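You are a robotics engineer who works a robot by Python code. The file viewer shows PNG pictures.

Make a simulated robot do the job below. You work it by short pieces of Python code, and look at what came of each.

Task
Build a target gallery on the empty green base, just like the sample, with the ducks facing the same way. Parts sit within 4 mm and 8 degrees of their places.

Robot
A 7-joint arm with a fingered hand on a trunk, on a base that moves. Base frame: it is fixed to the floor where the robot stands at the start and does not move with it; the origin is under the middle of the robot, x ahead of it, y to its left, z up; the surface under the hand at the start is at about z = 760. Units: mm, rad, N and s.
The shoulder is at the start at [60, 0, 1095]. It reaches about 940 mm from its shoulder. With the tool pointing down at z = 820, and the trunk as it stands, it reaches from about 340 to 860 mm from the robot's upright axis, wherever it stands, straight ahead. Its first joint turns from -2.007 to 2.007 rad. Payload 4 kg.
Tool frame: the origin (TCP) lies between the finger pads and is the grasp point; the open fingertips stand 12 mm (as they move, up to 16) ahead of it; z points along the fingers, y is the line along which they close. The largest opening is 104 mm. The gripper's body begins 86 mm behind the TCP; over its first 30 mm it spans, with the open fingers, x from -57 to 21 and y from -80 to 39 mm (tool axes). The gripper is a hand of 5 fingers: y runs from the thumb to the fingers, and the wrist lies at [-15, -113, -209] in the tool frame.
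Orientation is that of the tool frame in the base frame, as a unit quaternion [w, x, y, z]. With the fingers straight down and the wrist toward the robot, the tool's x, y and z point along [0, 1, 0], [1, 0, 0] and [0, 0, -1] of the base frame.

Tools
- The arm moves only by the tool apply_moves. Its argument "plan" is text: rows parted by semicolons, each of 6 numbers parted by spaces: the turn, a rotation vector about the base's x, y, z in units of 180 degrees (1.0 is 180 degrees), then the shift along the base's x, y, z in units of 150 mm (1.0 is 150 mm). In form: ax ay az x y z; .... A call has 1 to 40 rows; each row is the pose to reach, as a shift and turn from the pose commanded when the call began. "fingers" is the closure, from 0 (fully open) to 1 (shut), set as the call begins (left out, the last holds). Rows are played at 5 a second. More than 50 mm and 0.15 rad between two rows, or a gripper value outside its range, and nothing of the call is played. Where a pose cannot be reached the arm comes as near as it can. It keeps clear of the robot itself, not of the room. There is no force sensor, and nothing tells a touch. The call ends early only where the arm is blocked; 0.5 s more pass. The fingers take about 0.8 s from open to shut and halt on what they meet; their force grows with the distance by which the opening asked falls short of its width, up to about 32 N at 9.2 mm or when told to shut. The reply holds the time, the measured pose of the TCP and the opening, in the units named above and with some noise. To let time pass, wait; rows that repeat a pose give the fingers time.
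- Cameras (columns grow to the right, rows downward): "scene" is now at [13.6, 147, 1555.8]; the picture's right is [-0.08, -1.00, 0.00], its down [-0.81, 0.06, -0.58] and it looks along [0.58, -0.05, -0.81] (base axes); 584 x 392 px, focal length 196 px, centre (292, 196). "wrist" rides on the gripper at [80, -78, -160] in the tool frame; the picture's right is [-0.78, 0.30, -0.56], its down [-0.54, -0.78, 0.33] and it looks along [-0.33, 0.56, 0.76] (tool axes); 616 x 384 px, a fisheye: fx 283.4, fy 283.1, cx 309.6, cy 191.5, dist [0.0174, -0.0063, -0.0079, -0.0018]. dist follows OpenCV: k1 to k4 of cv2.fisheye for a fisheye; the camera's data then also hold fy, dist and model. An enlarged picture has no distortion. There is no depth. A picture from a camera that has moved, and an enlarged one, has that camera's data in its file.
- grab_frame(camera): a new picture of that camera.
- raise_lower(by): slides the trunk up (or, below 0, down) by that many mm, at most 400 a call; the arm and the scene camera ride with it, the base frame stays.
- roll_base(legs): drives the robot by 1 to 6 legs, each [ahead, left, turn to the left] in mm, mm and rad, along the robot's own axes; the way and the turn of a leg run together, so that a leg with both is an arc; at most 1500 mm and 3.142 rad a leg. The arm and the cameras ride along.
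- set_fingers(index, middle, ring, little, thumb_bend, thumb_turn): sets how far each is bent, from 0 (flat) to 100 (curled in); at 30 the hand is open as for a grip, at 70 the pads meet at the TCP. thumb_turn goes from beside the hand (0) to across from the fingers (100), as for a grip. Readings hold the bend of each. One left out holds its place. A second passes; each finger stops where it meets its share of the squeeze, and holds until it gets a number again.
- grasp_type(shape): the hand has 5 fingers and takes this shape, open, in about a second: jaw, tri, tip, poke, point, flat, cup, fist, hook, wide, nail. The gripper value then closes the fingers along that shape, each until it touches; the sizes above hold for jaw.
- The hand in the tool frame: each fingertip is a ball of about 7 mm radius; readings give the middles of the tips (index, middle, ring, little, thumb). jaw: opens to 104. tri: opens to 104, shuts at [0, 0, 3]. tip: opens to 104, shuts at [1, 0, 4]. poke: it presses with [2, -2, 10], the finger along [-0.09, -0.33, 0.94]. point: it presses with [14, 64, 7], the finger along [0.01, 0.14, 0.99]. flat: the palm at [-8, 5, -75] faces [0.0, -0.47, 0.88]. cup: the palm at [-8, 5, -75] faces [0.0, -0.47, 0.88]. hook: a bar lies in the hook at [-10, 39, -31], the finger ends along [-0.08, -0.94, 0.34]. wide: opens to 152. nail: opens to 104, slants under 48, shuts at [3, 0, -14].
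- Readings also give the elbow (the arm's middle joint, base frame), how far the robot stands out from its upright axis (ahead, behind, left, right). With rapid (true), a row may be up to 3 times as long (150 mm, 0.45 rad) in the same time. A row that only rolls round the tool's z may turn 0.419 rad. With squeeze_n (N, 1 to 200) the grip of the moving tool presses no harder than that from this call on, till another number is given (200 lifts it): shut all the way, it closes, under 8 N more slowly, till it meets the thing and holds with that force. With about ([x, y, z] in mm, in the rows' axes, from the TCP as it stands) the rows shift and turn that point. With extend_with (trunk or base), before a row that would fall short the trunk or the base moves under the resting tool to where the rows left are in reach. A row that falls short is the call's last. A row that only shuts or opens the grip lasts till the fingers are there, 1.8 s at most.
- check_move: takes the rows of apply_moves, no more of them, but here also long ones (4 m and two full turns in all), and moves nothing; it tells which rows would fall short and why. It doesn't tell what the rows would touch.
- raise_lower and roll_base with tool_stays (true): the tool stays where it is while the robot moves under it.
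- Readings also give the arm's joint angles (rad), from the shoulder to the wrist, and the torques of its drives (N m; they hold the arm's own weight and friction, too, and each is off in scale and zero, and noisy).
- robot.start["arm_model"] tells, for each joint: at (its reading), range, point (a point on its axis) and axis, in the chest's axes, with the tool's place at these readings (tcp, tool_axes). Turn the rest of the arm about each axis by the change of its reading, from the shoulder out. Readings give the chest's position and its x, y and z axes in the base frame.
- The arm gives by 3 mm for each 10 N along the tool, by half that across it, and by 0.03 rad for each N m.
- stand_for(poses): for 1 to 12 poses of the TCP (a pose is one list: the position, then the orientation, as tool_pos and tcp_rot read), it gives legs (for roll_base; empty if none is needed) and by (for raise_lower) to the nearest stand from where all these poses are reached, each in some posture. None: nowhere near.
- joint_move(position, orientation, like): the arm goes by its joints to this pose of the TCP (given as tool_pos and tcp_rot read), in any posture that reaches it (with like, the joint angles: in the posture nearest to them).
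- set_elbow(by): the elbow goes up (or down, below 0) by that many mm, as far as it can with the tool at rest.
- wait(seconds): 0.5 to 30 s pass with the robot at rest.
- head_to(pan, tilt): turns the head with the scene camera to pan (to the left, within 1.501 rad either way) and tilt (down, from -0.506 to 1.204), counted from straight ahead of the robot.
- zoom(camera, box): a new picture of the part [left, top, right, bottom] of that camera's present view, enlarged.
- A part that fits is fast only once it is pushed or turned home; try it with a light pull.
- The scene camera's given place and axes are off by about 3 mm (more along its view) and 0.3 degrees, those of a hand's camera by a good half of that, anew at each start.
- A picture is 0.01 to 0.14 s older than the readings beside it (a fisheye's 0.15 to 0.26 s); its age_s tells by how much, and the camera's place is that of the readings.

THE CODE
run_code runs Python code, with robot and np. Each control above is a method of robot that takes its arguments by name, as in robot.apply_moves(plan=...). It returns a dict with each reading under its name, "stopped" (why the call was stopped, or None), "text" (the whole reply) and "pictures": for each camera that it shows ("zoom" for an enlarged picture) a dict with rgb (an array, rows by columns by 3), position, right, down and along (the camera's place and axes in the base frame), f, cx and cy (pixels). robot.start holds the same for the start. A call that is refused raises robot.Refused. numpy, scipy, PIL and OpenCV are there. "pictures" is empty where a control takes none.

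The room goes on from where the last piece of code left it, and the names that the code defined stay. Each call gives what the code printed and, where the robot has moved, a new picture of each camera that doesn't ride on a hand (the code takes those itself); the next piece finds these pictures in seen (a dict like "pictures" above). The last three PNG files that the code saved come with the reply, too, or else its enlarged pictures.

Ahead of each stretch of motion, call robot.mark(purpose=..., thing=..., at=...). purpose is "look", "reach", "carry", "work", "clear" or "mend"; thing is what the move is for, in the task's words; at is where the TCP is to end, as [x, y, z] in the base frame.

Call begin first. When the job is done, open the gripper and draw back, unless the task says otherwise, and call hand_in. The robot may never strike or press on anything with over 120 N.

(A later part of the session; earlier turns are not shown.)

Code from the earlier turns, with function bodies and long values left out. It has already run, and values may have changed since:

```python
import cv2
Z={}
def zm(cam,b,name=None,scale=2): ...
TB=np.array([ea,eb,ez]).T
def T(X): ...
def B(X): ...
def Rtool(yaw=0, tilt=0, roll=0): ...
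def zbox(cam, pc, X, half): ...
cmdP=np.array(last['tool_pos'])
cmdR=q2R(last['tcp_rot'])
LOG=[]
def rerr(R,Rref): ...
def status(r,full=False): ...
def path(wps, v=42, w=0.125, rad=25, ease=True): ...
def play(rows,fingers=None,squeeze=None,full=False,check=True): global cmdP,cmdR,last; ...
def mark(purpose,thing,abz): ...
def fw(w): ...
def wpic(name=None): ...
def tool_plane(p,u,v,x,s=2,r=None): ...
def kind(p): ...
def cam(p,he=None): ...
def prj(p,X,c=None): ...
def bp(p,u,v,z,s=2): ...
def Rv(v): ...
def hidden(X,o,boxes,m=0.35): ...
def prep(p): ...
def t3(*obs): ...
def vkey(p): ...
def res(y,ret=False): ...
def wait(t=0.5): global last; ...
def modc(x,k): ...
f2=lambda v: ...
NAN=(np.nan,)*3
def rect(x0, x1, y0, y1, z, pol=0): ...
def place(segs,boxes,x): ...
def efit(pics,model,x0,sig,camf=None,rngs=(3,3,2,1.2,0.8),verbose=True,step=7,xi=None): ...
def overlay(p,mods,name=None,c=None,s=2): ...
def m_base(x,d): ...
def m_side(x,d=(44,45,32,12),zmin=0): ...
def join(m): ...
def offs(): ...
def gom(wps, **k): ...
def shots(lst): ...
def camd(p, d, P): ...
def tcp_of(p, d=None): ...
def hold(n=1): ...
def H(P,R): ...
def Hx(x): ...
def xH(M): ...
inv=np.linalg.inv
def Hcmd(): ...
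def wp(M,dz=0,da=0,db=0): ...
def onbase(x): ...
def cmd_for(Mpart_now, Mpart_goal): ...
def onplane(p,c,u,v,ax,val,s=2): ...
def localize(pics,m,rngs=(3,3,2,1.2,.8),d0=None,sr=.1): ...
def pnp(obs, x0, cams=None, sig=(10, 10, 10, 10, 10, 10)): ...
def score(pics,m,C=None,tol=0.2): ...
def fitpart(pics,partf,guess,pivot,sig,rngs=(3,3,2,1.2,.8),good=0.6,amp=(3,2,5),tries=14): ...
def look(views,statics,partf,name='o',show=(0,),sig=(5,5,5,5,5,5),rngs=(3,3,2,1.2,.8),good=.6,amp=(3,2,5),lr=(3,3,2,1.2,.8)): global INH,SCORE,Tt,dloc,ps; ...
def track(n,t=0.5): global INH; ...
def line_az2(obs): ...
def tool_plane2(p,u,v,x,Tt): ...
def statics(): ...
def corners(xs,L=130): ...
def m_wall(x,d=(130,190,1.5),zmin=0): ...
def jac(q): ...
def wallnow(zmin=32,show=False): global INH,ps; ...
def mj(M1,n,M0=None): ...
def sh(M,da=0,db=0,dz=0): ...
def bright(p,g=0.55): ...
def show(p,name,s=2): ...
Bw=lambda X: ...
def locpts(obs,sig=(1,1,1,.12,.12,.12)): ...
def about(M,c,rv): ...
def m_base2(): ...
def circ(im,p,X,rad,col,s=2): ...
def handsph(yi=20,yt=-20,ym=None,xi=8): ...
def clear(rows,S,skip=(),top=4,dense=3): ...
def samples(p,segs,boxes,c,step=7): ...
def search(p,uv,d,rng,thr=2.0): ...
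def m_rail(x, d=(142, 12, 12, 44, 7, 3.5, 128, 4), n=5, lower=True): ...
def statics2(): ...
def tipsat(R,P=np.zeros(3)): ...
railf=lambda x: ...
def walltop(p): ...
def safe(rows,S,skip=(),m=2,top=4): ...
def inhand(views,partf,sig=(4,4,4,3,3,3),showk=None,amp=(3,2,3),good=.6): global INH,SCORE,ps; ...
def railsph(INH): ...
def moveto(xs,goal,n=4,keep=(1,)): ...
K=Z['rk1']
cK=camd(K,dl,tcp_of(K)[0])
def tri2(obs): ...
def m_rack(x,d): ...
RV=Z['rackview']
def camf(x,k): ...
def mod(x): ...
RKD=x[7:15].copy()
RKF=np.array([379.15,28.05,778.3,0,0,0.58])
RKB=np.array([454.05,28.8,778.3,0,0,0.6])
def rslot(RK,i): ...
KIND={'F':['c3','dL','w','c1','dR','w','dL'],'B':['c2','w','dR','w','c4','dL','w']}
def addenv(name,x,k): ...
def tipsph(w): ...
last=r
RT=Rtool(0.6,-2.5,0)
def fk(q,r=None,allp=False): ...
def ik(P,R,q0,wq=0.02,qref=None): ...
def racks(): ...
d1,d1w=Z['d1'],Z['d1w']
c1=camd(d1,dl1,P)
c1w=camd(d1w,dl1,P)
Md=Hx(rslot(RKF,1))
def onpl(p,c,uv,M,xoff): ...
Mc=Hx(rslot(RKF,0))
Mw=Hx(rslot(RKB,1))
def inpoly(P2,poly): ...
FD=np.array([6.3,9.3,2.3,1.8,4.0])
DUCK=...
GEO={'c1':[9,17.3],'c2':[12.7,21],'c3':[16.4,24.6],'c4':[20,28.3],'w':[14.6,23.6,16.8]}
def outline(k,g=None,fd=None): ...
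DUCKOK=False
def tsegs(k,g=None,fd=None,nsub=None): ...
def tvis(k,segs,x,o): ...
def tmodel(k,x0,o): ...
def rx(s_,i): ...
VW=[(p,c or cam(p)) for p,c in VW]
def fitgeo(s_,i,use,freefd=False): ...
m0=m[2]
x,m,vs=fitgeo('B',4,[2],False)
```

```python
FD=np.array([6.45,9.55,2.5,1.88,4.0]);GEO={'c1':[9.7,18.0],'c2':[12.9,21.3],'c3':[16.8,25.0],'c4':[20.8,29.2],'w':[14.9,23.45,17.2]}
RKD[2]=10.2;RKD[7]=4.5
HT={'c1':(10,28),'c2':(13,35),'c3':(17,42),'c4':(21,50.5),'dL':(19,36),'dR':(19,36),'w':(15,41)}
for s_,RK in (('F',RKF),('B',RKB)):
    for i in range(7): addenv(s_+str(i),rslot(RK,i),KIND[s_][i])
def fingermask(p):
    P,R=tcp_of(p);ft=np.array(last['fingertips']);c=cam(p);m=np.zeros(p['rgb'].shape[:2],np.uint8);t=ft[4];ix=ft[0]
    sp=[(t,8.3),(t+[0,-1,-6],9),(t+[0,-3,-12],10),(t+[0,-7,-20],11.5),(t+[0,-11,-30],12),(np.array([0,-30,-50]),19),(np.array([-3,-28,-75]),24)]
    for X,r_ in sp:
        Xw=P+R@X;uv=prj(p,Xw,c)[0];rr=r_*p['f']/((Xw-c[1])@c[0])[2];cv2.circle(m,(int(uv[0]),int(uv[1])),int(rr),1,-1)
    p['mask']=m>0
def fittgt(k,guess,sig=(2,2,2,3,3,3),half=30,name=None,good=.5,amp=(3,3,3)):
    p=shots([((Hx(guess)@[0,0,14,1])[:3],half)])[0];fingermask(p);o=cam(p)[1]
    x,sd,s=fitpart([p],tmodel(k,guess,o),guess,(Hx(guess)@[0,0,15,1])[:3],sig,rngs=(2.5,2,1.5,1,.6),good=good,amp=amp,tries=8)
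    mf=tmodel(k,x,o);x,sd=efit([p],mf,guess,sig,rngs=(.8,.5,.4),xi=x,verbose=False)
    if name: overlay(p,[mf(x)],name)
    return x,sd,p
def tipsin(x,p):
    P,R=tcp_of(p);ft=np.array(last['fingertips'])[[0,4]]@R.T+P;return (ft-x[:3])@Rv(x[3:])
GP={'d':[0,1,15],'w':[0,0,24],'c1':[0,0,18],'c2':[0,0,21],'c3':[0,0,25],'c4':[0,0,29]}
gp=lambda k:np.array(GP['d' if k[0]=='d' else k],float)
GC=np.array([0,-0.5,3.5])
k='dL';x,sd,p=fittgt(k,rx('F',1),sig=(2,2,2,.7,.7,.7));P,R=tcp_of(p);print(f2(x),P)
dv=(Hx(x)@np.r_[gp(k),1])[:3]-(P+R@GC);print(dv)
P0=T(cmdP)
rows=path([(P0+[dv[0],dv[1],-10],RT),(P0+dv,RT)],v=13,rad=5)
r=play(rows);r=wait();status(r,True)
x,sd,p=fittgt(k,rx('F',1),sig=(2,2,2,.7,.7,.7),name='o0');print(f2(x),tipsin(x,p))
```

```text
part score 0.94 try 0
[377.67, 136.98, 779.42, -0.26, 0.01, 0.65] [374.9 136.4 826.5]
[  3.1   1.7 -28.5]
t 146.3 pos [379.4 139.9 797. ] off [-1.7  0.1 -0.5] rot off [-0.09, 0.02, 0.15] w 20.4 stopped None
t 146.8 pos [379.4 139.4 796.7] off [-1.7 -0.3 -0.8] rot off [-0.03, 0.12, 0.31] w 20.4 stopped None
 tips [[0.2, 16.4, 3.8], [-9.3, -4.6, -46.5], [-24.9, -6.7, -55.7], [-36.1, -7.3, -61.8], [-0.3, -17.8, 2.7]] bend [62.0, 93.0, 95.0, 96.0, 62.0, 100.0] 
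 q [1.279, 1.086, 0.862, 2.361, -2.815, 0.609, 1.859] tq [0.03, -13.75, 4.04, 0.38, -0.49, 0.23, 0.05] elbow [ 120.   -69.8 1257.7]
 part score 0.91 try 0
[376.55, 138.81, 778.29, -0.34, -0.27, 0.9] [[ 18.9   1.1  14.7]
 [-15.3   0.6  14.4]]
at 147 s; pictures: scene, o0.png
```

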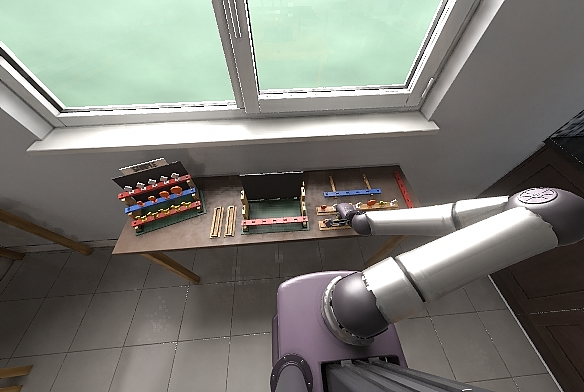

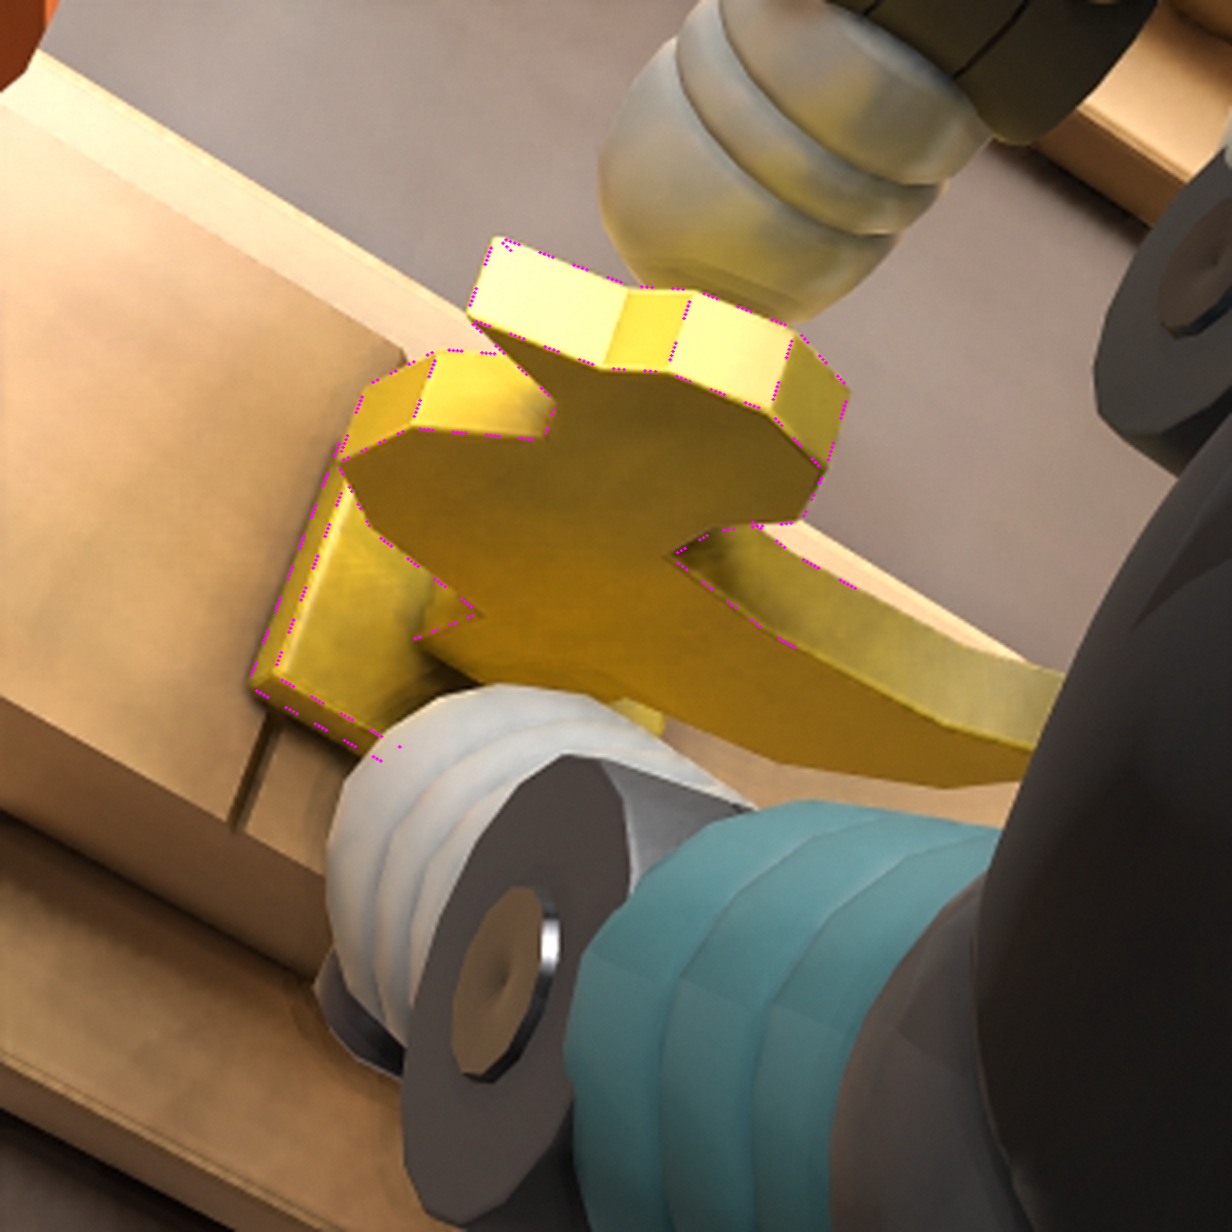

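```python
print(np.round([onpl(p,cam(p),uv,Hx(x),-1.88)[1:] for uv in [(660,718),(780,762),(945,787),(1022,780),(945,725),(1030,748),(780,640)]],1).tolist())
P0=T(cmdP)
rows=[(B(P0+[-1.8,0,0]),RT)]*4
r=play(rows,fingers=1,squeeze=7,full=True);r=wait();status(r,True);print(r['stands out'])
x,sd,p=fittgt(k,x,name='o0');print(f2(x),f2(sd),tipsin(x,p))
```

```text
[[-5.9, 8.4], [-11.0, 10.6], [-15.9, 16.5], [-16.9, 20.7], [-12.1, 21.3], [-15.1, 23.4], [-3.9, 20.3]]
t 148.1 pos [378.  139.2 797.5] off [-1.3 -0.6  0. ] rot off [-0.03, 0.12, 0.31] w 0.0 stopped None
 tips [[1.5, 4.1, 3.9], [-8.6, -3.7, -50.0], [-25.3, -6.9, -57.3], [-36.0, -8.2, -63.4], [-0.4, -10.4, 3.4]] bend [69.0, 94.0, 96.0, 97.0, 67.0, 100.0] 
 q [1.292, 1.089, 0.873, 2.367, -2.805, 0.613, 1.838] tq [-0.01, -13.61, 3.67, 0.5, -0.48, 0.19, 0.03] elbow [ 116.4  -72.3 1256.1]
t 148.6 pos [378.1 139.3 797.3] off [-1.2 -0.4 -0.2] rot off [-0.03, 0.12, 0.31] w 0.0 stopped None
 tips [[1.5, 4.1, 3.9], [-9.5, -4.6, -52.4], [-24.5, -6.6, -61.2], [-35.2, -7.5, -66.8], [-0.4, -10.4, 3.4]] bend [70.0, 97.0, 99.0, 100.0, 68.0, 100.0] 
 q [1.292, 1.091, 0.873, 2.367, -2.805, 0.613, 1.84] tq [0.33, -13.25, 3.78, 0.66, -0.49, 0.24, 0.04] elbow [ 116.4  -72.3 1256.1]
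[447.0, 276.0, 276.0, 384.0]
 part score 0.94 try 0
[376.51, 139.58, 779.04, -0.31, -1.54, 6.45] [0.38, 0.33, 0.83, 0.19, 0.25, 0.44] [[ 6.7  0.9 13.6]
 [-7.9  0.4 13.9]]
at 149 s; pictures: scene, o0.png
```

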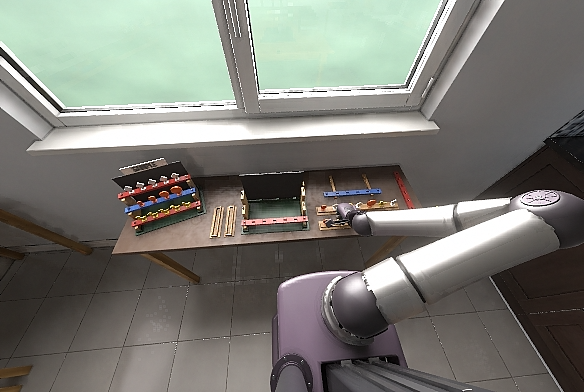

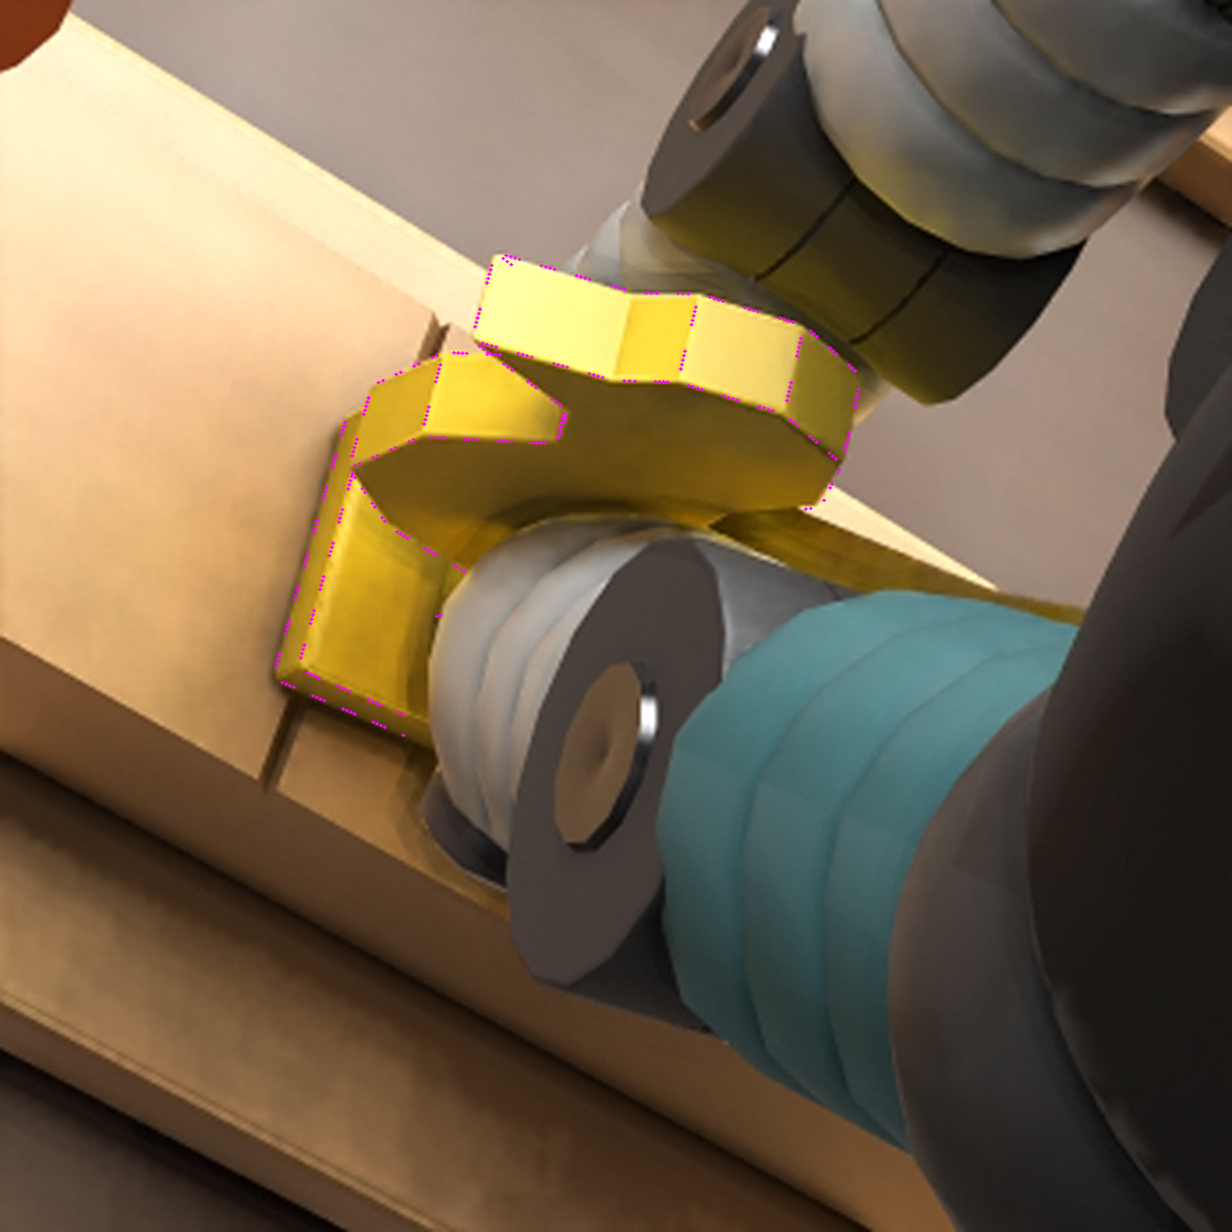

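```python
P,R=tcp_of(p);INH=inv(H(P,R))@Hx(x)
DUCK=np.array([(3.95,8.4),(10.6,9.9),(14.8,13.7),(14.8,19.6),(11.3,24.5),(12.8,27.7),(18.55,29.7),(13.35,31.9),(11.85,34.15),(7.9,35.7),(3.9,34.0),(1.9,29.7),(3.2,25.4),(2.8,21.6),(-3.3,20.3),(-7.1,20.6),(-12.1,21.5),(-18.05,25.35),(-15.9,16.5),(-11,10.6),(-4.05,8.3)]);DUCKOK=True
qn=np.array(last['joint angles'])
RC=Rtool(-6.5,-2,0)
for z0,Pe in [(880,[385,420,900]),(880,[370,506,900]),(900,[378,250,930])]:
    qa,_=ik(np.array([379,139,z0]),RT,qn)
    qb,e=ik(np.array(Pe,float),RC,[-.4,.6,.1,2.2,.8,-.5,-.4])
    print(np.round(qa,2).tolist(),np.round(qb,2).tolist(),e)
    for t in np.linspace(0,1,9):
        M,pts=fk(qa+(qb-qa)*t,allp=True);print('  ',np.round(M[:3,3]),'tilt',round(np.degrees(np.arccos(-M[2,2]))),'wrist',np.round(pts[5]),'cam',np.round((M@[86,-88,-174,1])[:3]))
```

```text
[1.36, 0.7, 1.02, 2.41, -2.58, 0.35, 1.9] [-0.48, 0.42, 0.23, 2.25, 1.49, -0.56, -0.84] 7.308561230871933e-05
   [379. 139. 880.] tilt 2 wrist [ 257.  123. 1084.] cam [ 283.  224. 1050.]
   [352. 196. 857.] tilt 10 wrist [ 275.  154. 1079.] cam [ 287.  260. 1050.]
   [337. 258. 853.] tilt 19 wrist [ 290.  189. 1077.] cam [ 292.  297. 1058.]
   [340. 317. 860.] tilt 23 wrist [ 299.  225. 1076.] cam [ 298.  335. 1068.]
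   [357. 367. 869.] tilt 23 wrist [ 303.  263. 1078.] cam [ 304.  373. 1076.]
   [382. 402. 879.] tilt 20 wrist [ 302.  302. 1081.] cam [ 309.  412. 1080.]
   [402. 420. 889.] tilt 15 wrist [ 295.  342. 1087.] cam [ 312.  450. 1079.]
   [407. 424. 896.] tilt 9 wrist [ 282.  381. 1095.] cam [ 311.  486. 1076.]
   [385. 420. 900.] tilt 2 wrist [ 263.  419. 1105.] cam [ 301.  516. 1071.]
[1.36, 0.7, 1.02, 2.41, -2.58, 0.35, 1.9] [-0.54, 0.54, 0.42, 2.08, 1.67, -0.77, -0.91] 6.433703565829433e-05
   [379. 139. 880.] tilt 2 wrist [ 257.  123. 1084.] cam [ 283.  224. 1050.]
   [363. 211. 863.] tilt 11 wrist [ 284.  158. 1082.] cam [ 294.  265. 1057.]
   [360. 291. 867.] tilt 20 wrist [ 305.  199. 1081.] cam [ 305.  309. 1072.]
   [373. 368. 883.] tilt 26 wrist [ 319.  246. 1081.] cam [ 315.  356. 1088.]
   [398. 432. 901.] tilt 29 wrist [ 324.  297. 1082.] cam [ 323.  405. 1098.]
   [424. 478. 913.] tilt 27 wrist [ 321.  350. 1085.] cam [ 327.  458. 1102.]
   [437. 503. 917.] tilt 23 wrist [ 307.  403. 1090.] cam [ 325.  511. 1098.]
   [423. 509. 911.] tilt 14 wrist [ 283.  456. 1097.] cam [ 314.  561. 1087.]
   [370. 506. 900.] tilt 2 wrist [ 248.  505. 1105.] cam [ 286.  602. 1071.]
[1.38, 0.58, 1.05, 2.41, -2.55, 0.26, 1.94] [-0.18, 0.16, -0.08, 2.47, 0.68, -0.2, -0.5] 2.121344262690929e-05
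   [379. 139. 900.] tilt 2 wrist [ 257.  123. 1104.] cam [ 283.  224. 1070.]
   [348. 162. 876.] tilt 7 wrist [ 262.  141. 1097.] cam [ 280.  243. 1060.]
   [326. 184. 865.] tilt 14 wrist [ 265.  159. 1094.] cam [ 277.  262. 1057.]
   [316. 206. 863.] tilt 17 wrist [ 267.  175. 1095.] cam [ 276.  279. 1059.]
   [318. 225. 868.] tilt 16 wrist [ 268.  191. 1098.] cam [ 277.  296. 1065.]
   [330. 240. 877.] tilt 13 wrist [ 267.  207. 1105.] cam [ 281.  311. 1072.]
   [349. 249. 892.] tilt 8 wrist [ 265.  221. 1114.] cam [ 285.  324. 1081.]
   [366. 252. 911.] tilt 3 wrist [ 261.  236. 1124.] cam [ 290.  336. 1091.]
   [378. 250. 930.] tilt 2 wrist [ 256.  249. 1135.] cam [ 294.  346. 1101.]
at 149 s; pictures: none, as the robot has not moved
```

```python
mark('carry','duck to the left slot of the bottom rail',[394,506,826])
P0=T(cmdP)
rows=[(B(P0+[0,0,z]),RT) for z in (3,9,17)]
cp,cr=cmdP,cmdR;cmdP=rows[-1][0];rows+=path([(P0+[0,3,98],RT)],v=30);cmdP=cp
r=play(rows);r=wait();status(r,True)
def held(k,name=None,sig=(2,2,2,4,4,4)):
    global INH
    W=wpic();P,R=tcp_of(W);g=xH(H(P,R)@INH)
    x,sd,p=fittgt(k,g,sig=sig,name=name);P,R=tcp_of(p);INH=inv(H(P,R))@Hx(x)
    print(' held',f2(x),'chg',f2(x-g),'tips',np.round(tipsin(x,p),1).tolist());return x,p
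x,p=held('dL','o0')
S_=robot.grab_frame(camera='scene')['pictures']['scene'];p=zm('scene',zbox('scene',S_,x[:3],24),'sz')
```

```text
t 150.7 pos [377.9 143.7 893.8] off [-1.4  1.  -1.7] rot off [-0.03, 0.12, 0.31] w 0.0 stopped None
t 151.2 pos [378.  143.4 893.7] off [-1.3  0.7 -1.8] rot off [-0.03, 0.12, 0.31] w 0.0 stopped None
 tips [[2.4, 1.6, 3.0], [-9.0, -2.9, -58.8], [-24.5, -3.7, -64.4], [-37.3, -6.1, -70.7], [-1.0, -7.7, 1.9]] bend [71.0, 100.0, 100.0, 100.0, 69.0, 100.0] 
 q [1.447, 0.724, 1.154, 2.423, -2.351, 0.379, 1.667] tq [-0.13, -9.88, 3.01, -2.84, -0.35, 0.11, 0.07] elbow [  60.    -6.1 1353.6]
 part score 0.23 try 0
 held [375.98, 142.64, 875.19, 3.1, -2.47, 8.32] chg [-0.13, -0.07, -0.84, 3.48, -0.94, 1.77] tips [[4.9, 2.8, 15.1], [-4.8, 0.7, 16.4]]
at 151 s; pictures: scene, o0.png, sz.png
```

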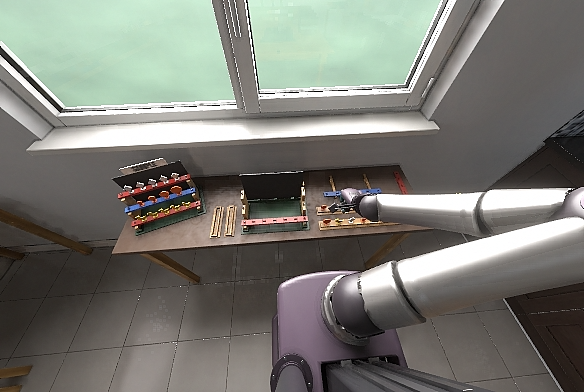

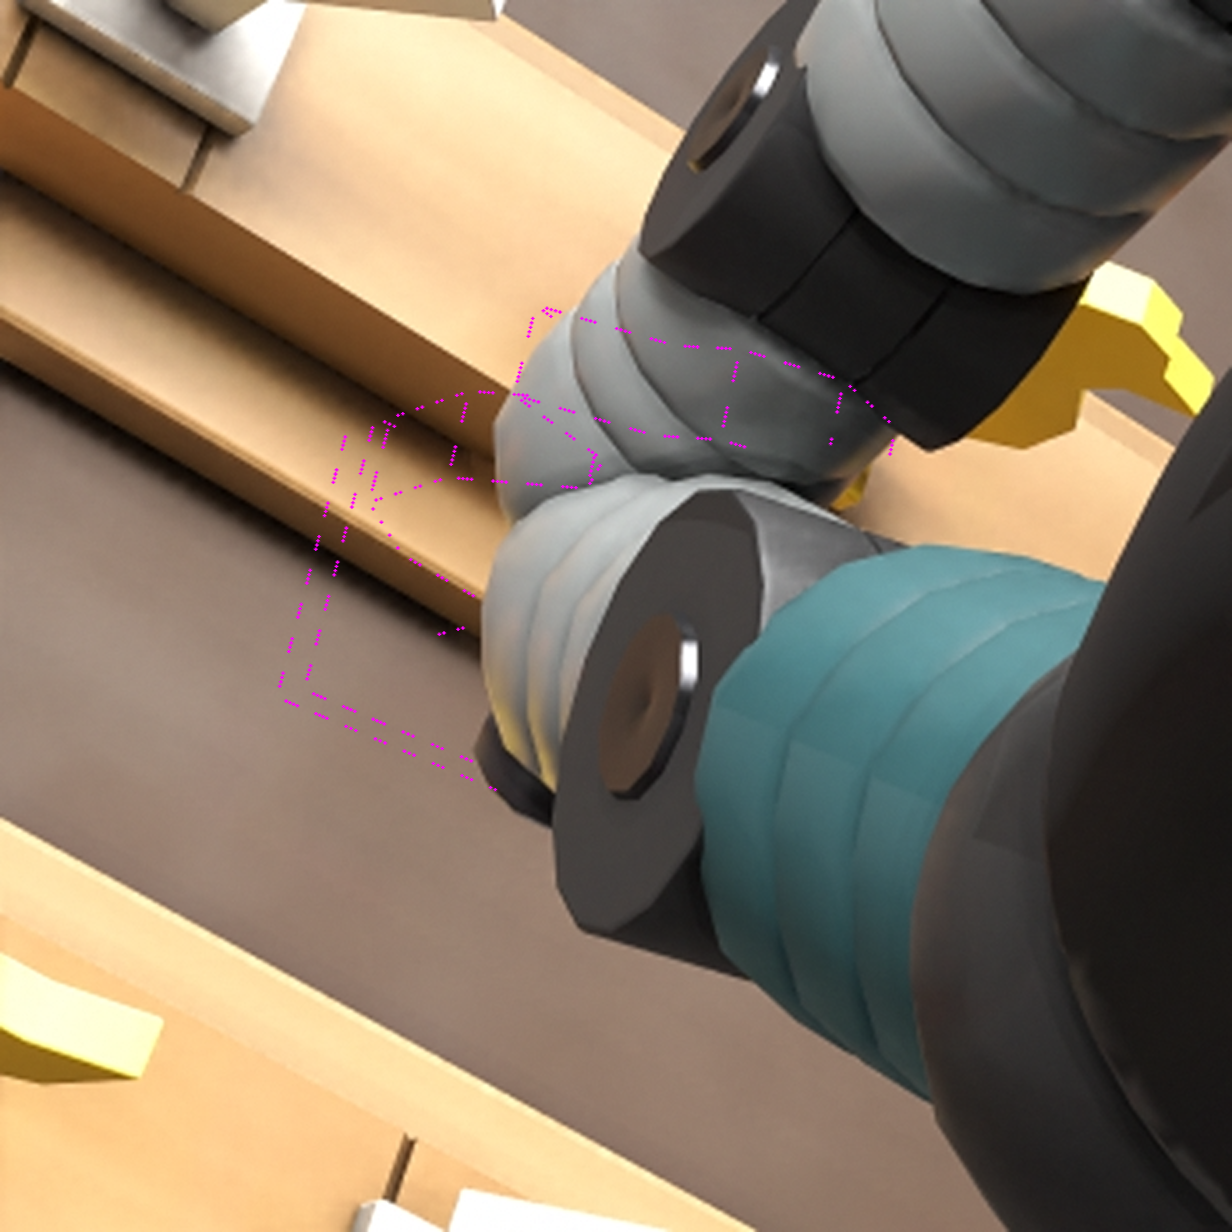

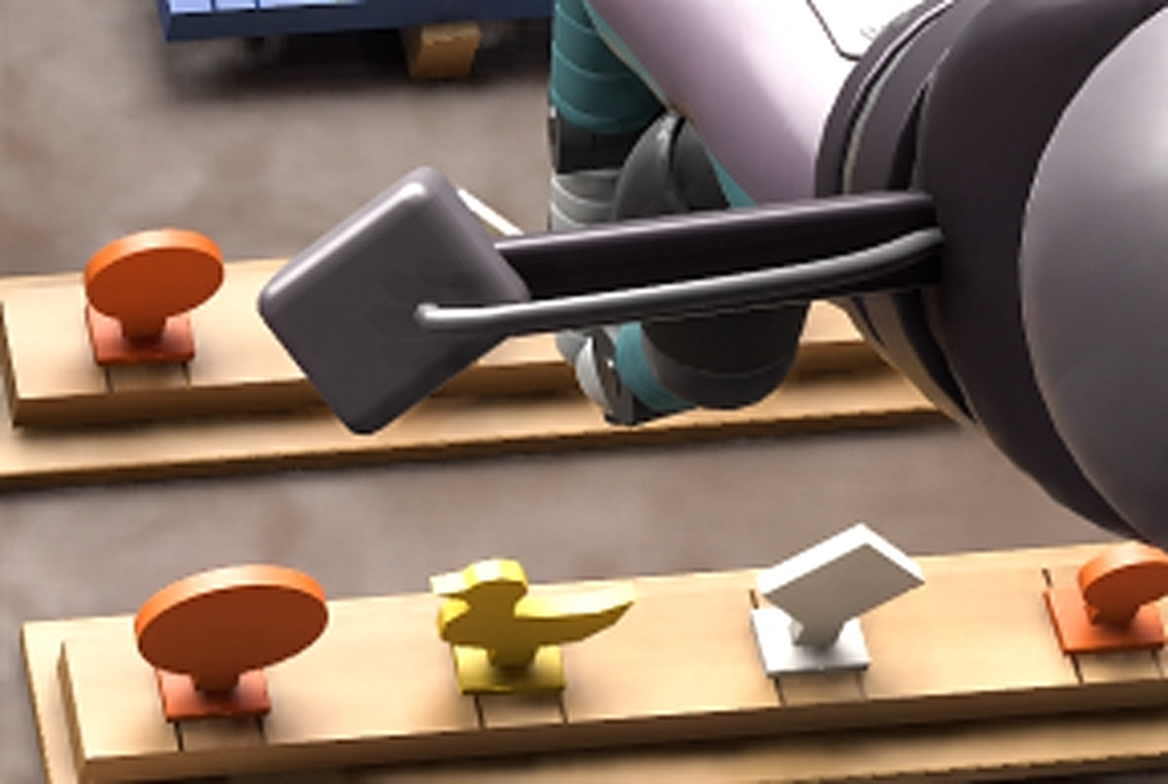

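```python
ps=shots([([378,165,785],70),([378,138,792],25)])
P,R=tcp_of(ps[0])
m=join([m_rack(RKB,RKD)]);dl=localize(ps[:1],racks());c=camd(ps[0],dl,P)
x,sd=efit(ps[:1],lambda x:m_rack(x,RKD),RKF,[2,2,0,0,0,1],lambda x,k:c);print(f2(x-RKF))
x,sd=efit(ps[:1],lambda x:m_rack(x,RKD),RKB,[2,2,0,0,0,1],lambda x,k:c);print(f2(x-RKB))
c2=camd(ps[1],dl,P);g=rx('F',1);mf=tmodel('dL',g,c2[1])
x,sd=efit(ps[1:],mf,g,[1,1,.3,2,3,4],lambda x,k:c2,rngs=(2,1.5,1,.6));print(f2(x),f2(x-g));overlay(ps[1],[mf(x)],'o1',c2);overlay(ps[0],[racks()],'o0',c)
print(LOG[-1][2]['text'][:200])
```

```text
fit n,med mm: [(647, 0.14)]
 loc corr [0.46, -0.1, -1.08, 0.0, -0.25, -0.07] true tcp [378.5 142.8 892.5] true-cmd [-0.8  0.  -3. ] rot [-0.17, -0.32, 0.16]
 fit n,med mm: [(429, 0.11)]
[0.03, 0.01, 0.0, 0.0, 0.0, 0.01]
 fit n,med mm: [(218, 0.27)]
[-0.22, -0.26, 0.0, 0.0, 0.0, 0.04]
 fit n,med mm: [(198, 0.05)]
[378.89, 138.67, 778.31, -0.31, -0.26, -1.71] [0.86, 0.62, 0.01, -0.31, -0.26, -2.29]
t: 150.7
tool_pos: [404.2, 10.7, 893.8]
tcp_rot: [0.017, 0.811, 0.585, 0.012]
grip_width: 0.0
shape: tip
bend: [71.0, 100.0, 100.0, 100.0, 69.0, 100.0]
fingertips: [[2.4, 1.6, 3.0], [-9.0, -2.9, -58.8
at 151 s; pictures: o1.png, o0.png
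```

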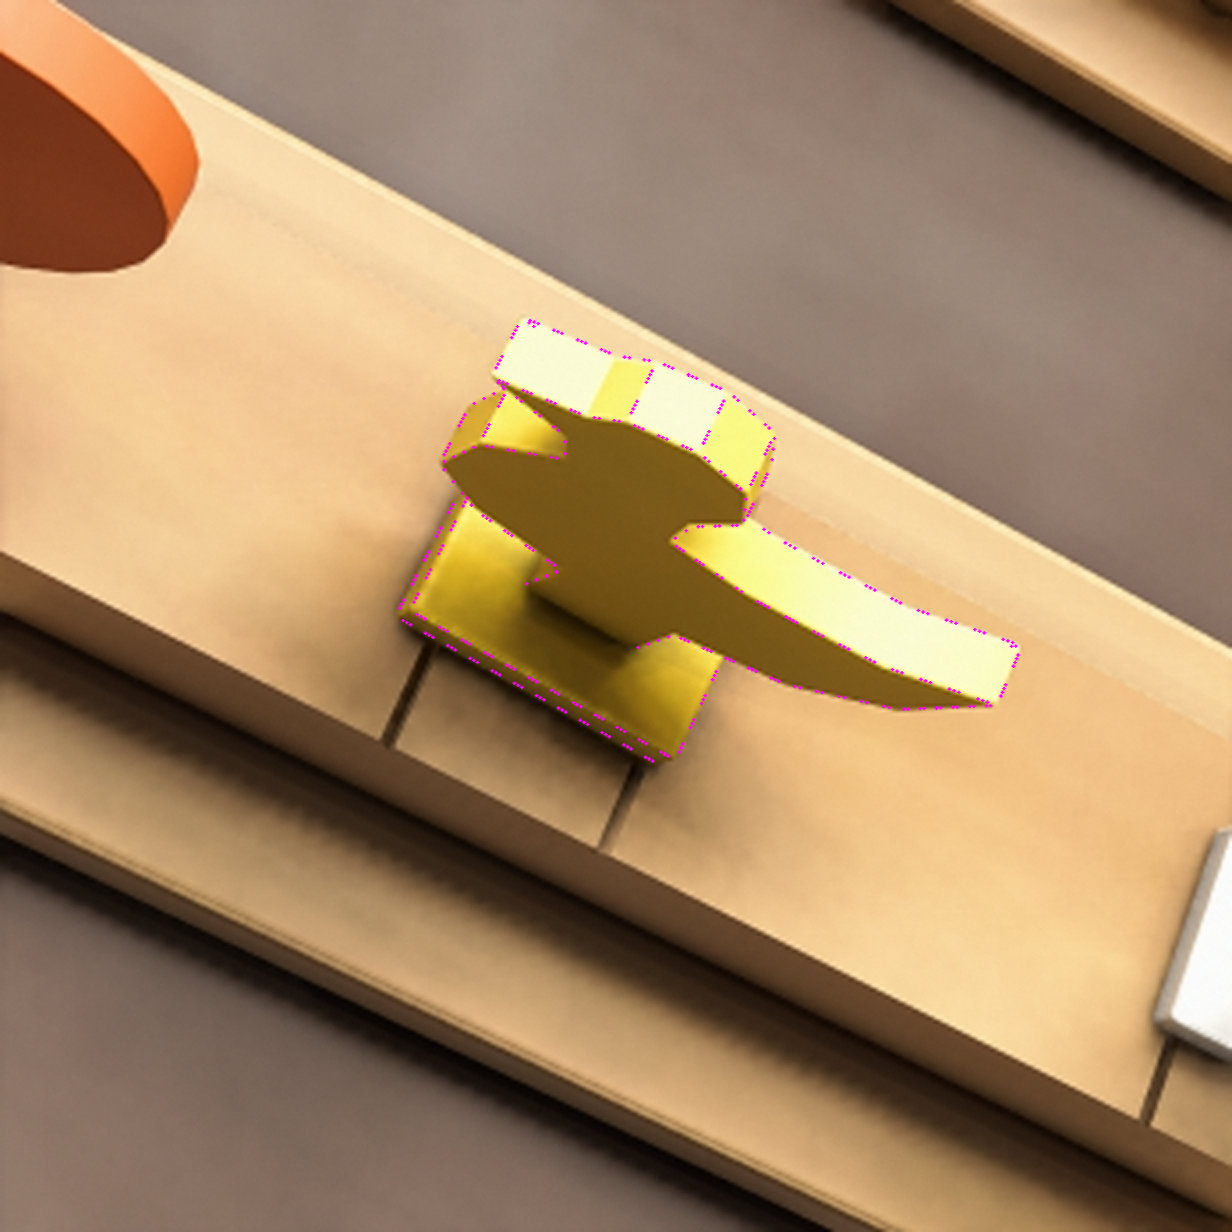

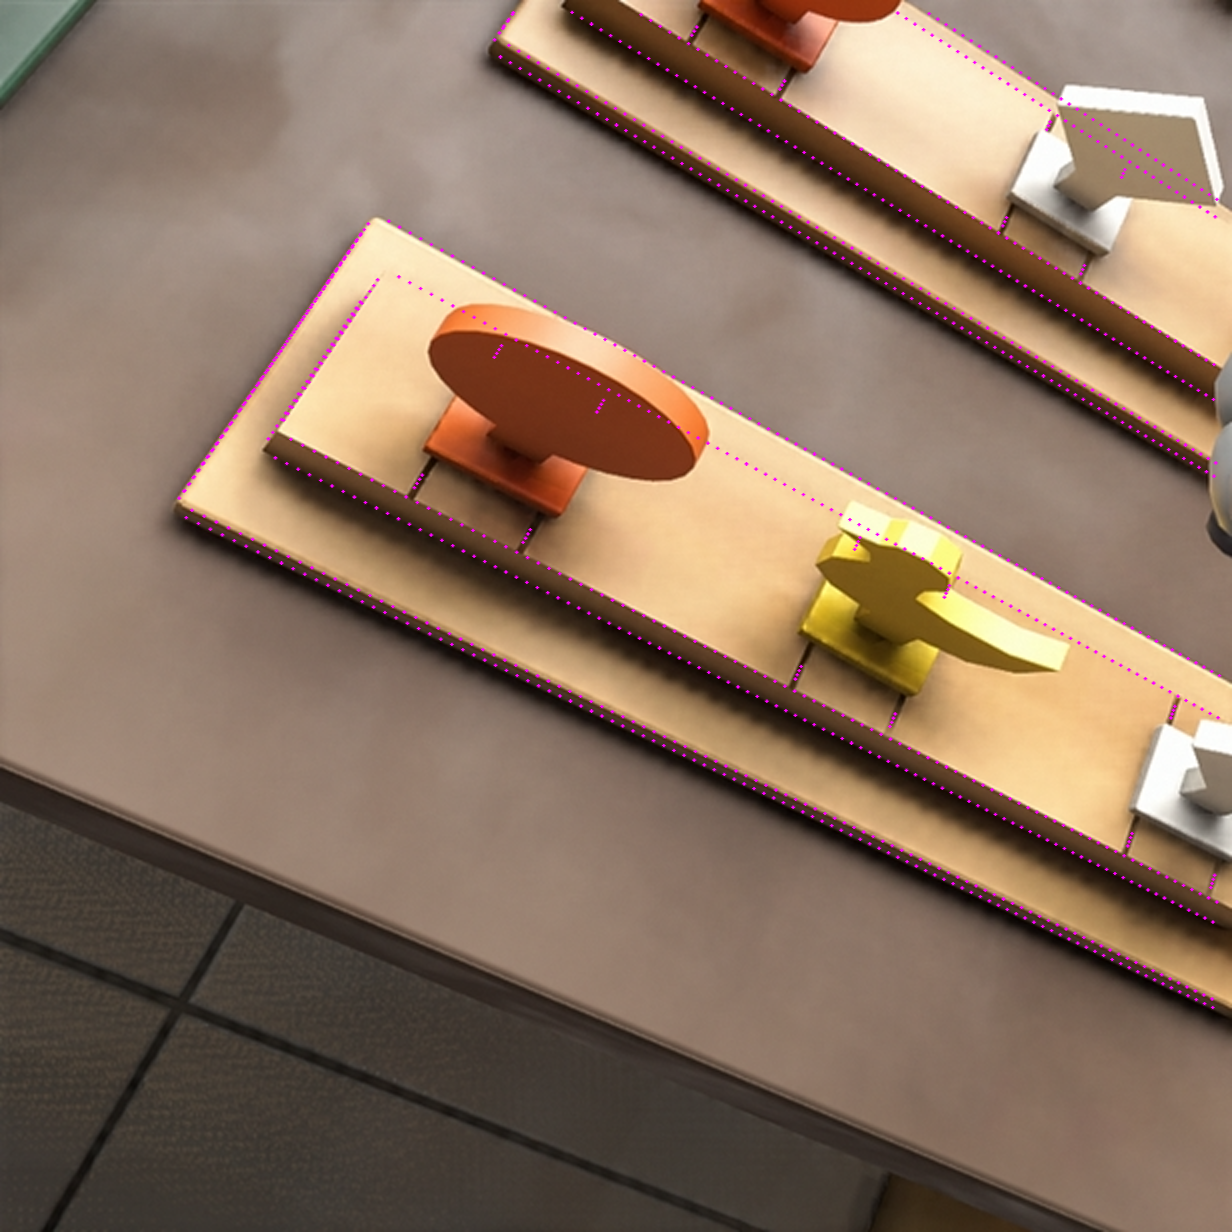

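```python
mark('mend','duck',[380,139,797])
GC=np.array([0.5,-2.8,3.6])
def pinchR(yaw): return Rtool(yaw-6.5,-2.2,0)
def pinchP(xslot,k,R): return (Hx(xslot)@np.r_[gp(k),1])[:3]-(TB.T@R)@GC
RP=pinchR(0.6);xr=rx('F',1);Pp=pinchP(xr,'dL',RP);print(Pp)
off=np.array([-1.0,0,-0.5])
rows=path([(Pp-off+[0,0,45],RP),(Pp-off,RP)],v=22,rad=15)
r=play(rows,fingers=fw(22));r=wait();status(r,True)
def rackfix(xr,half=62):
    global dl
    ps=shots([(xr[:3]+[0,15*np.sign((TB.T@cmdR)[1,0]),0],half)]);fingermask(ps[0]);dl=localize(ps,racks());return tcp_of(ps[0],dl)
Pt,Rt=rackfix(xr);print('err',Pt-Pp)
x,sd,p=fittgt('dL',xr,sig=(2,2,2,.7,.7,3),name='o0');print(f2(x),tipsin(x,p))
```

```text
[380.6 138.3 797. ]
t 153.0 pos [379.8 136.5 798.8] off [-1.8 -1.8  1.3] rot off [0.11, -0.19, -0.37] w 21.1 stopped None
t 153.5 pos [379.8 136.7 798.9] off [-1.9 -1.6  1.4] rot off [0.11, -0.19, -0.37] w 21.1 stopped None
 tips [[0.2, 18.5, 3.8], [-8.5, -4.1, -47.0], [-24.7, -7.2, -55.2], [-35.3, -7.6, -62.6], [-0.5, -18.5, 3.4]] bend [61.0, 93.0, 95.0, 96.0, 61.0, 100.0] 
 q [1.332, 1.178, 0.955, 2.379, -2.683, 0.761, 1.772] tq [0.2, -14.06, 4.32, 0.71, -0.62, 0.13, 0.03] elbow [ 111.2  -89.2 1229.6]
 fit n,med mm: [(349, 0.23)]
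 loc corr [0.11, 0.71, 1.76, 0.02, -0.08, -0.02] true tcp [379.6 136.9 799.5] true-cmd [-2.1 -1.4  2. ] rot [0.13, -0.21, -0.19]
err [-1.1 -1.4  2.5]
 part score 0.94 try 0
[378.34, 138.65, 778.39, -0.32, -0.1, -1.49] [[ 19.8  -3.8  16.3]
 [-17.1  -1.6  15.3]]
at 153 s; pictures: scene, o0.png
```

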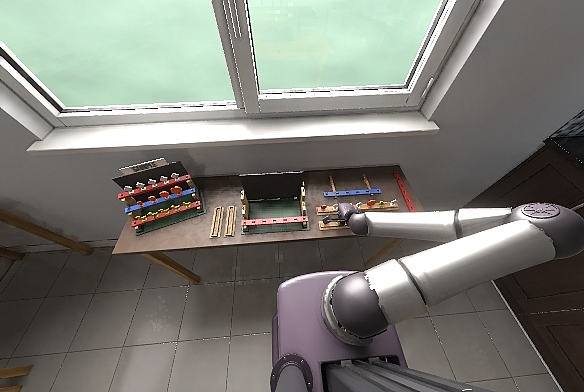

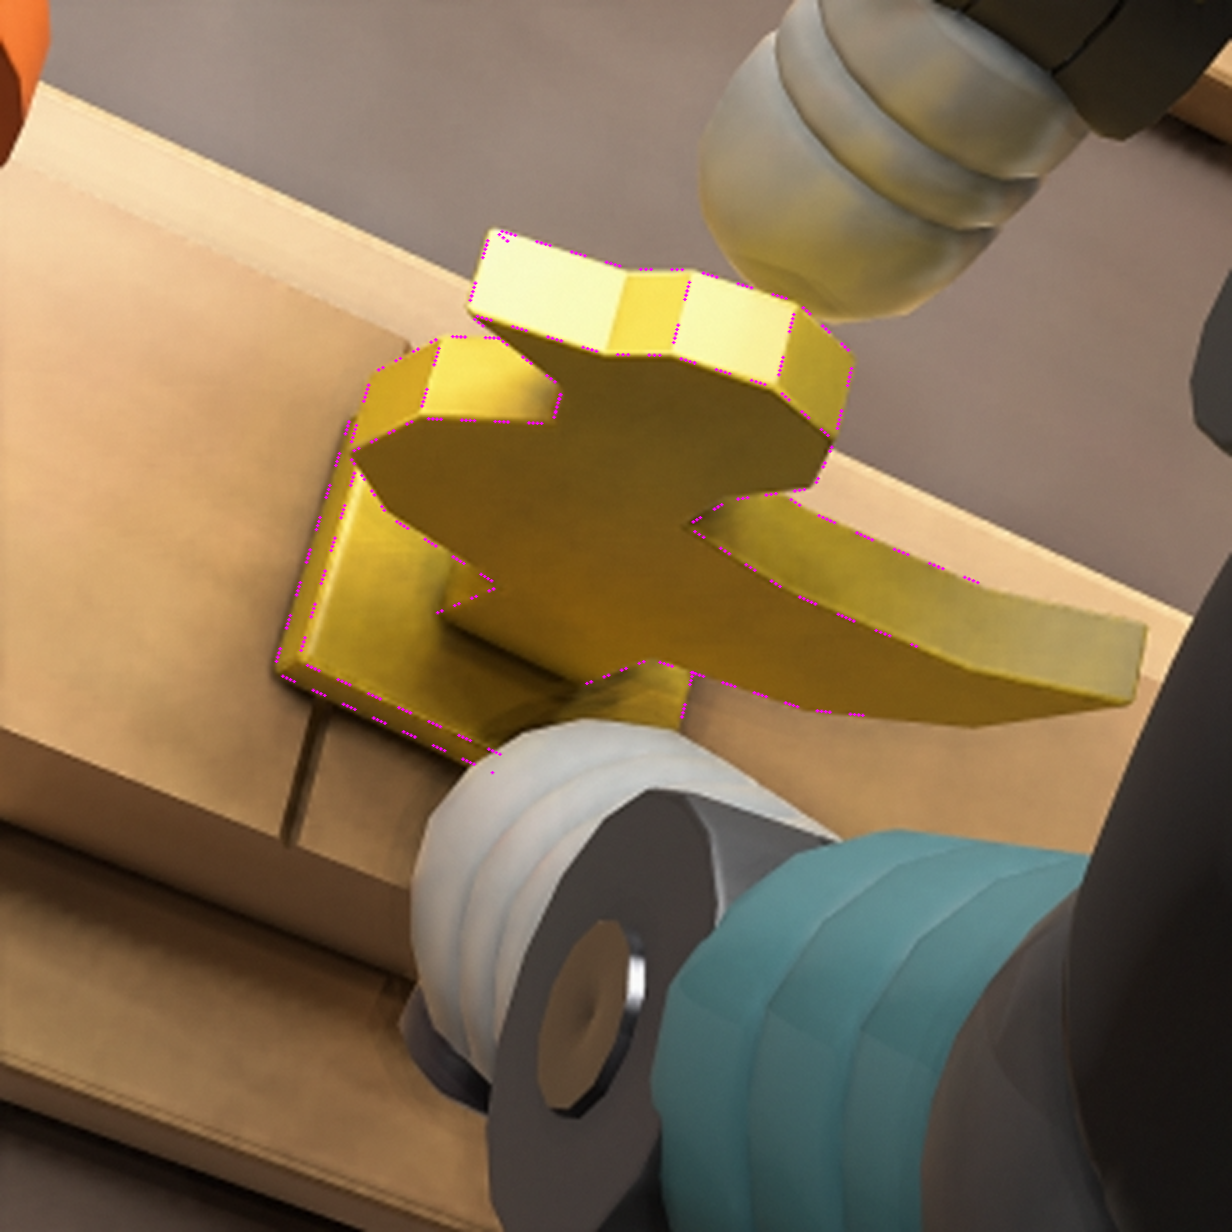

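```python
P0=T(cmdP)
rows=[(B(P0+[0.7,1.9,-1.5]),RP)]*4
r=play(rows,fingers=1,squeeze=15,full=True)
Pt,Rt=rackfix(xr);print('err',Pt-Pp)
x,sd,p=fittgt('dL',xr,name='o0');print(f2(x),tipsin(x,p));P,R=tcp_of(p);INH=inv(H(P,R))@Hx(x)
print('duck true - slot',f2(xH(H(Pt,Rt)@INH)-xr),'INH',f2(INH[:3,3]))
```

```text
t 154.8 pos [380.1 137.3 795.8] off [-2.3 -2.8 -0.2] rot off [0.11, -0.19, -0.37] w 1.5 stopped None
 tips [[3.5, 4.1, 4.1], [-9.4, -4.0, -49.5], [-25.5, -7.0, -58.3], [-36.1, -7.6, -63.6], [0.5, -9.0, 2.5]] bend [70.0, 94.0, 97.0, 97.0, 68.0, 100.0] 
 q [1.312, 1.176, 0.942, 2.377, -2.695, 0.766, 1.794] tq [0.01, -13.14, 4.13, 0.52, -0.76, 0.1, 0.05] elbow [ 113.3  -85.9 1230.4]
 fit n,med mm: [(353, 0.22)]
 loc corr [0.12, -0.17, 0.4, 0.03, -0.07, -0.06] true tcp [380.3 139.6 797.5] true-cmd [-2.  -0.6  1.5] rot [0.12, -0.19, -0.19]
err [-0.3  1.3  0.5]
 part score 0.88 try 0
[378.29, 139.47, 779.88, -0.37, 0.81, 0.07] [[ 6.4  3.3 13.4]
 [-7.1  1.7 14.3]]
duck true - slot [0.39, 1.27, 1.98, -0.33, 0.74, -0.58] INH [-0.54, -2.58, 17.15]
at 155 s; pictures: scene, o0.png
```

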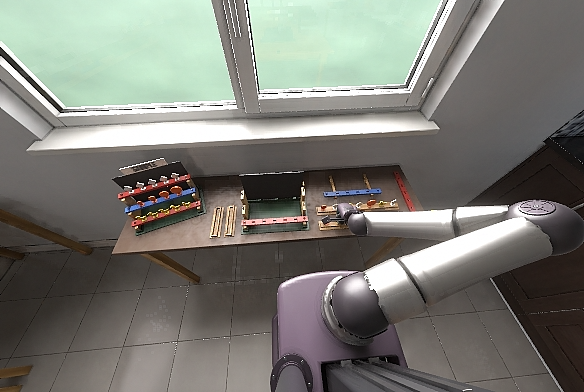

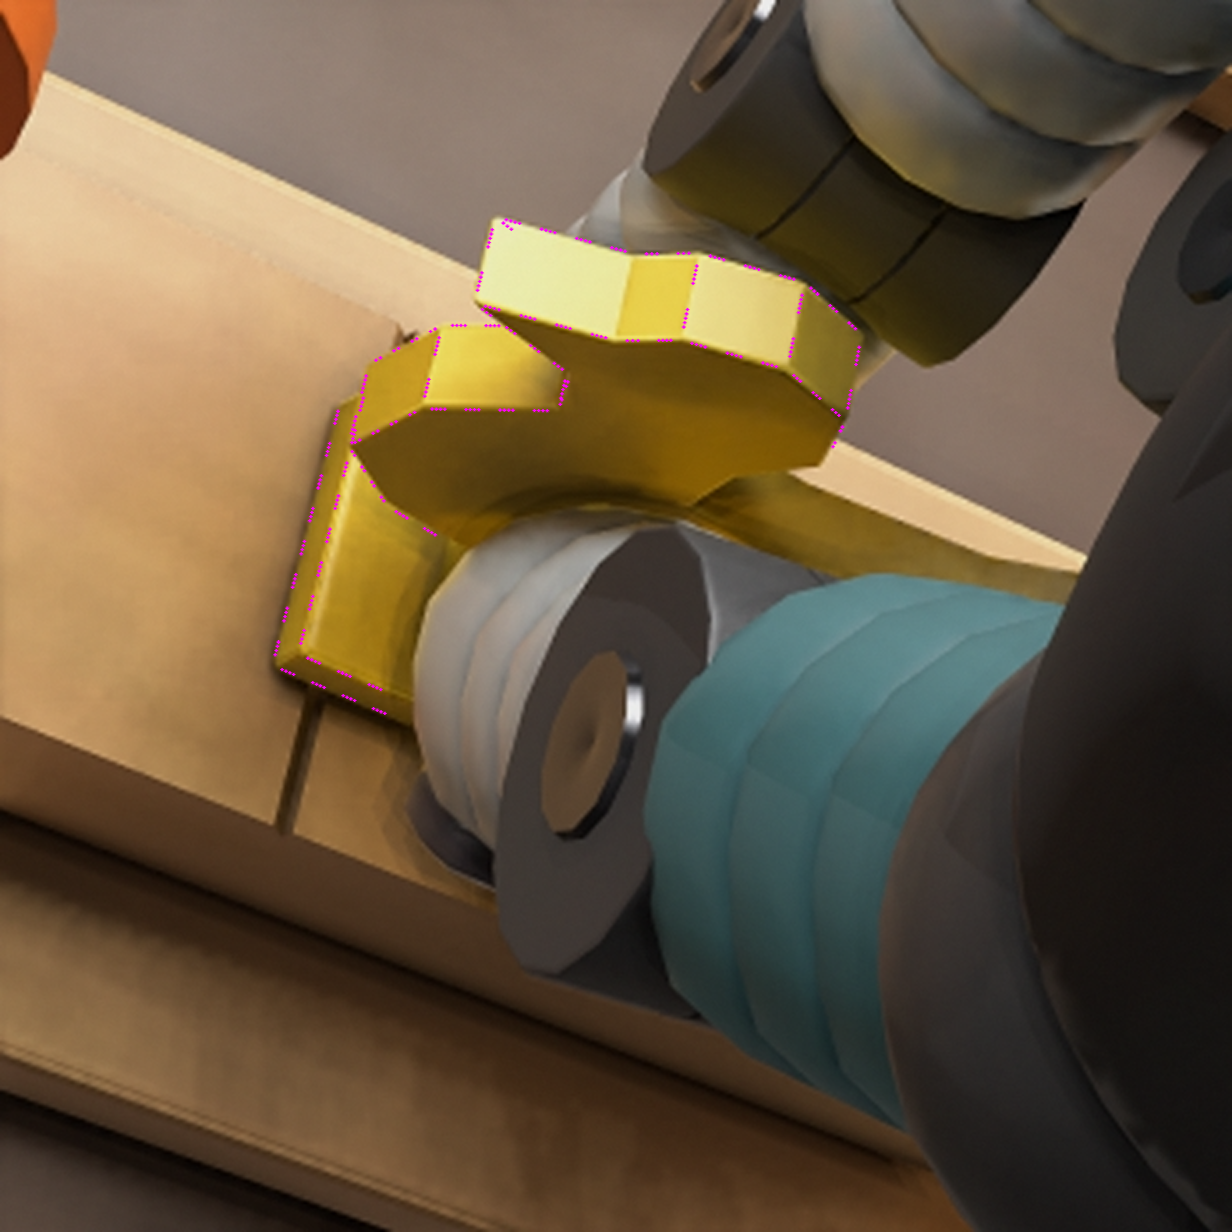

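```python
mark('carry','duck to the left slot of the bottom rail',[394,506,826])
P0=T(cmdP)
rows=[(B(P0+[0,-0.5,z]),RP) for z in (1,3,6,10,14,17)]
r=play(rows);r=wait();status(r,True)
x,p=held('dL','o0')
```

```text
t 156.4 pos [381.7 138.1 813.4] off [-0.6 -1.6  0.4] rot off [0.11, -0.19, -0.37] w 0.6 stopped None
t 156.9 pos [382.2 138.  813.4] off [-0.1 -1.7  0.4] rot off [0.11, -0.19, -0.37] w 0.6 stopped None
 tips [[1.0, 4.4, 4.4], [-9.6, -2.4, -57.7], [-24.6, -3.7, -65.7], [-37.8, -5.1, -71.2], [-0.7, -8.7, 1.5]] bend [70.0, 100.0, 100.0, 100.0, 68.0, 100.0] 
 q [1.321, 1.112, 0.983, 2.391, -2.628, 0.735, 1.787] tq [0.19, -12.89, 4.1, 0.24, -0.64, 0.2, 0.07] elbow [ 110.2  -75.9 1249.9]
 part score 0.92 try 0
 held [379.34, 138.69, 797.81, -1.29, 4.59, 6.79] chg [-0.6, -0.43, 1.36, -0.97, 3.81, 6.82] tips [[6.3, 0.2, 12.2], [-7.1, 1.4, 13.5]]
at 157 s; pictures: scene, o0.png
```

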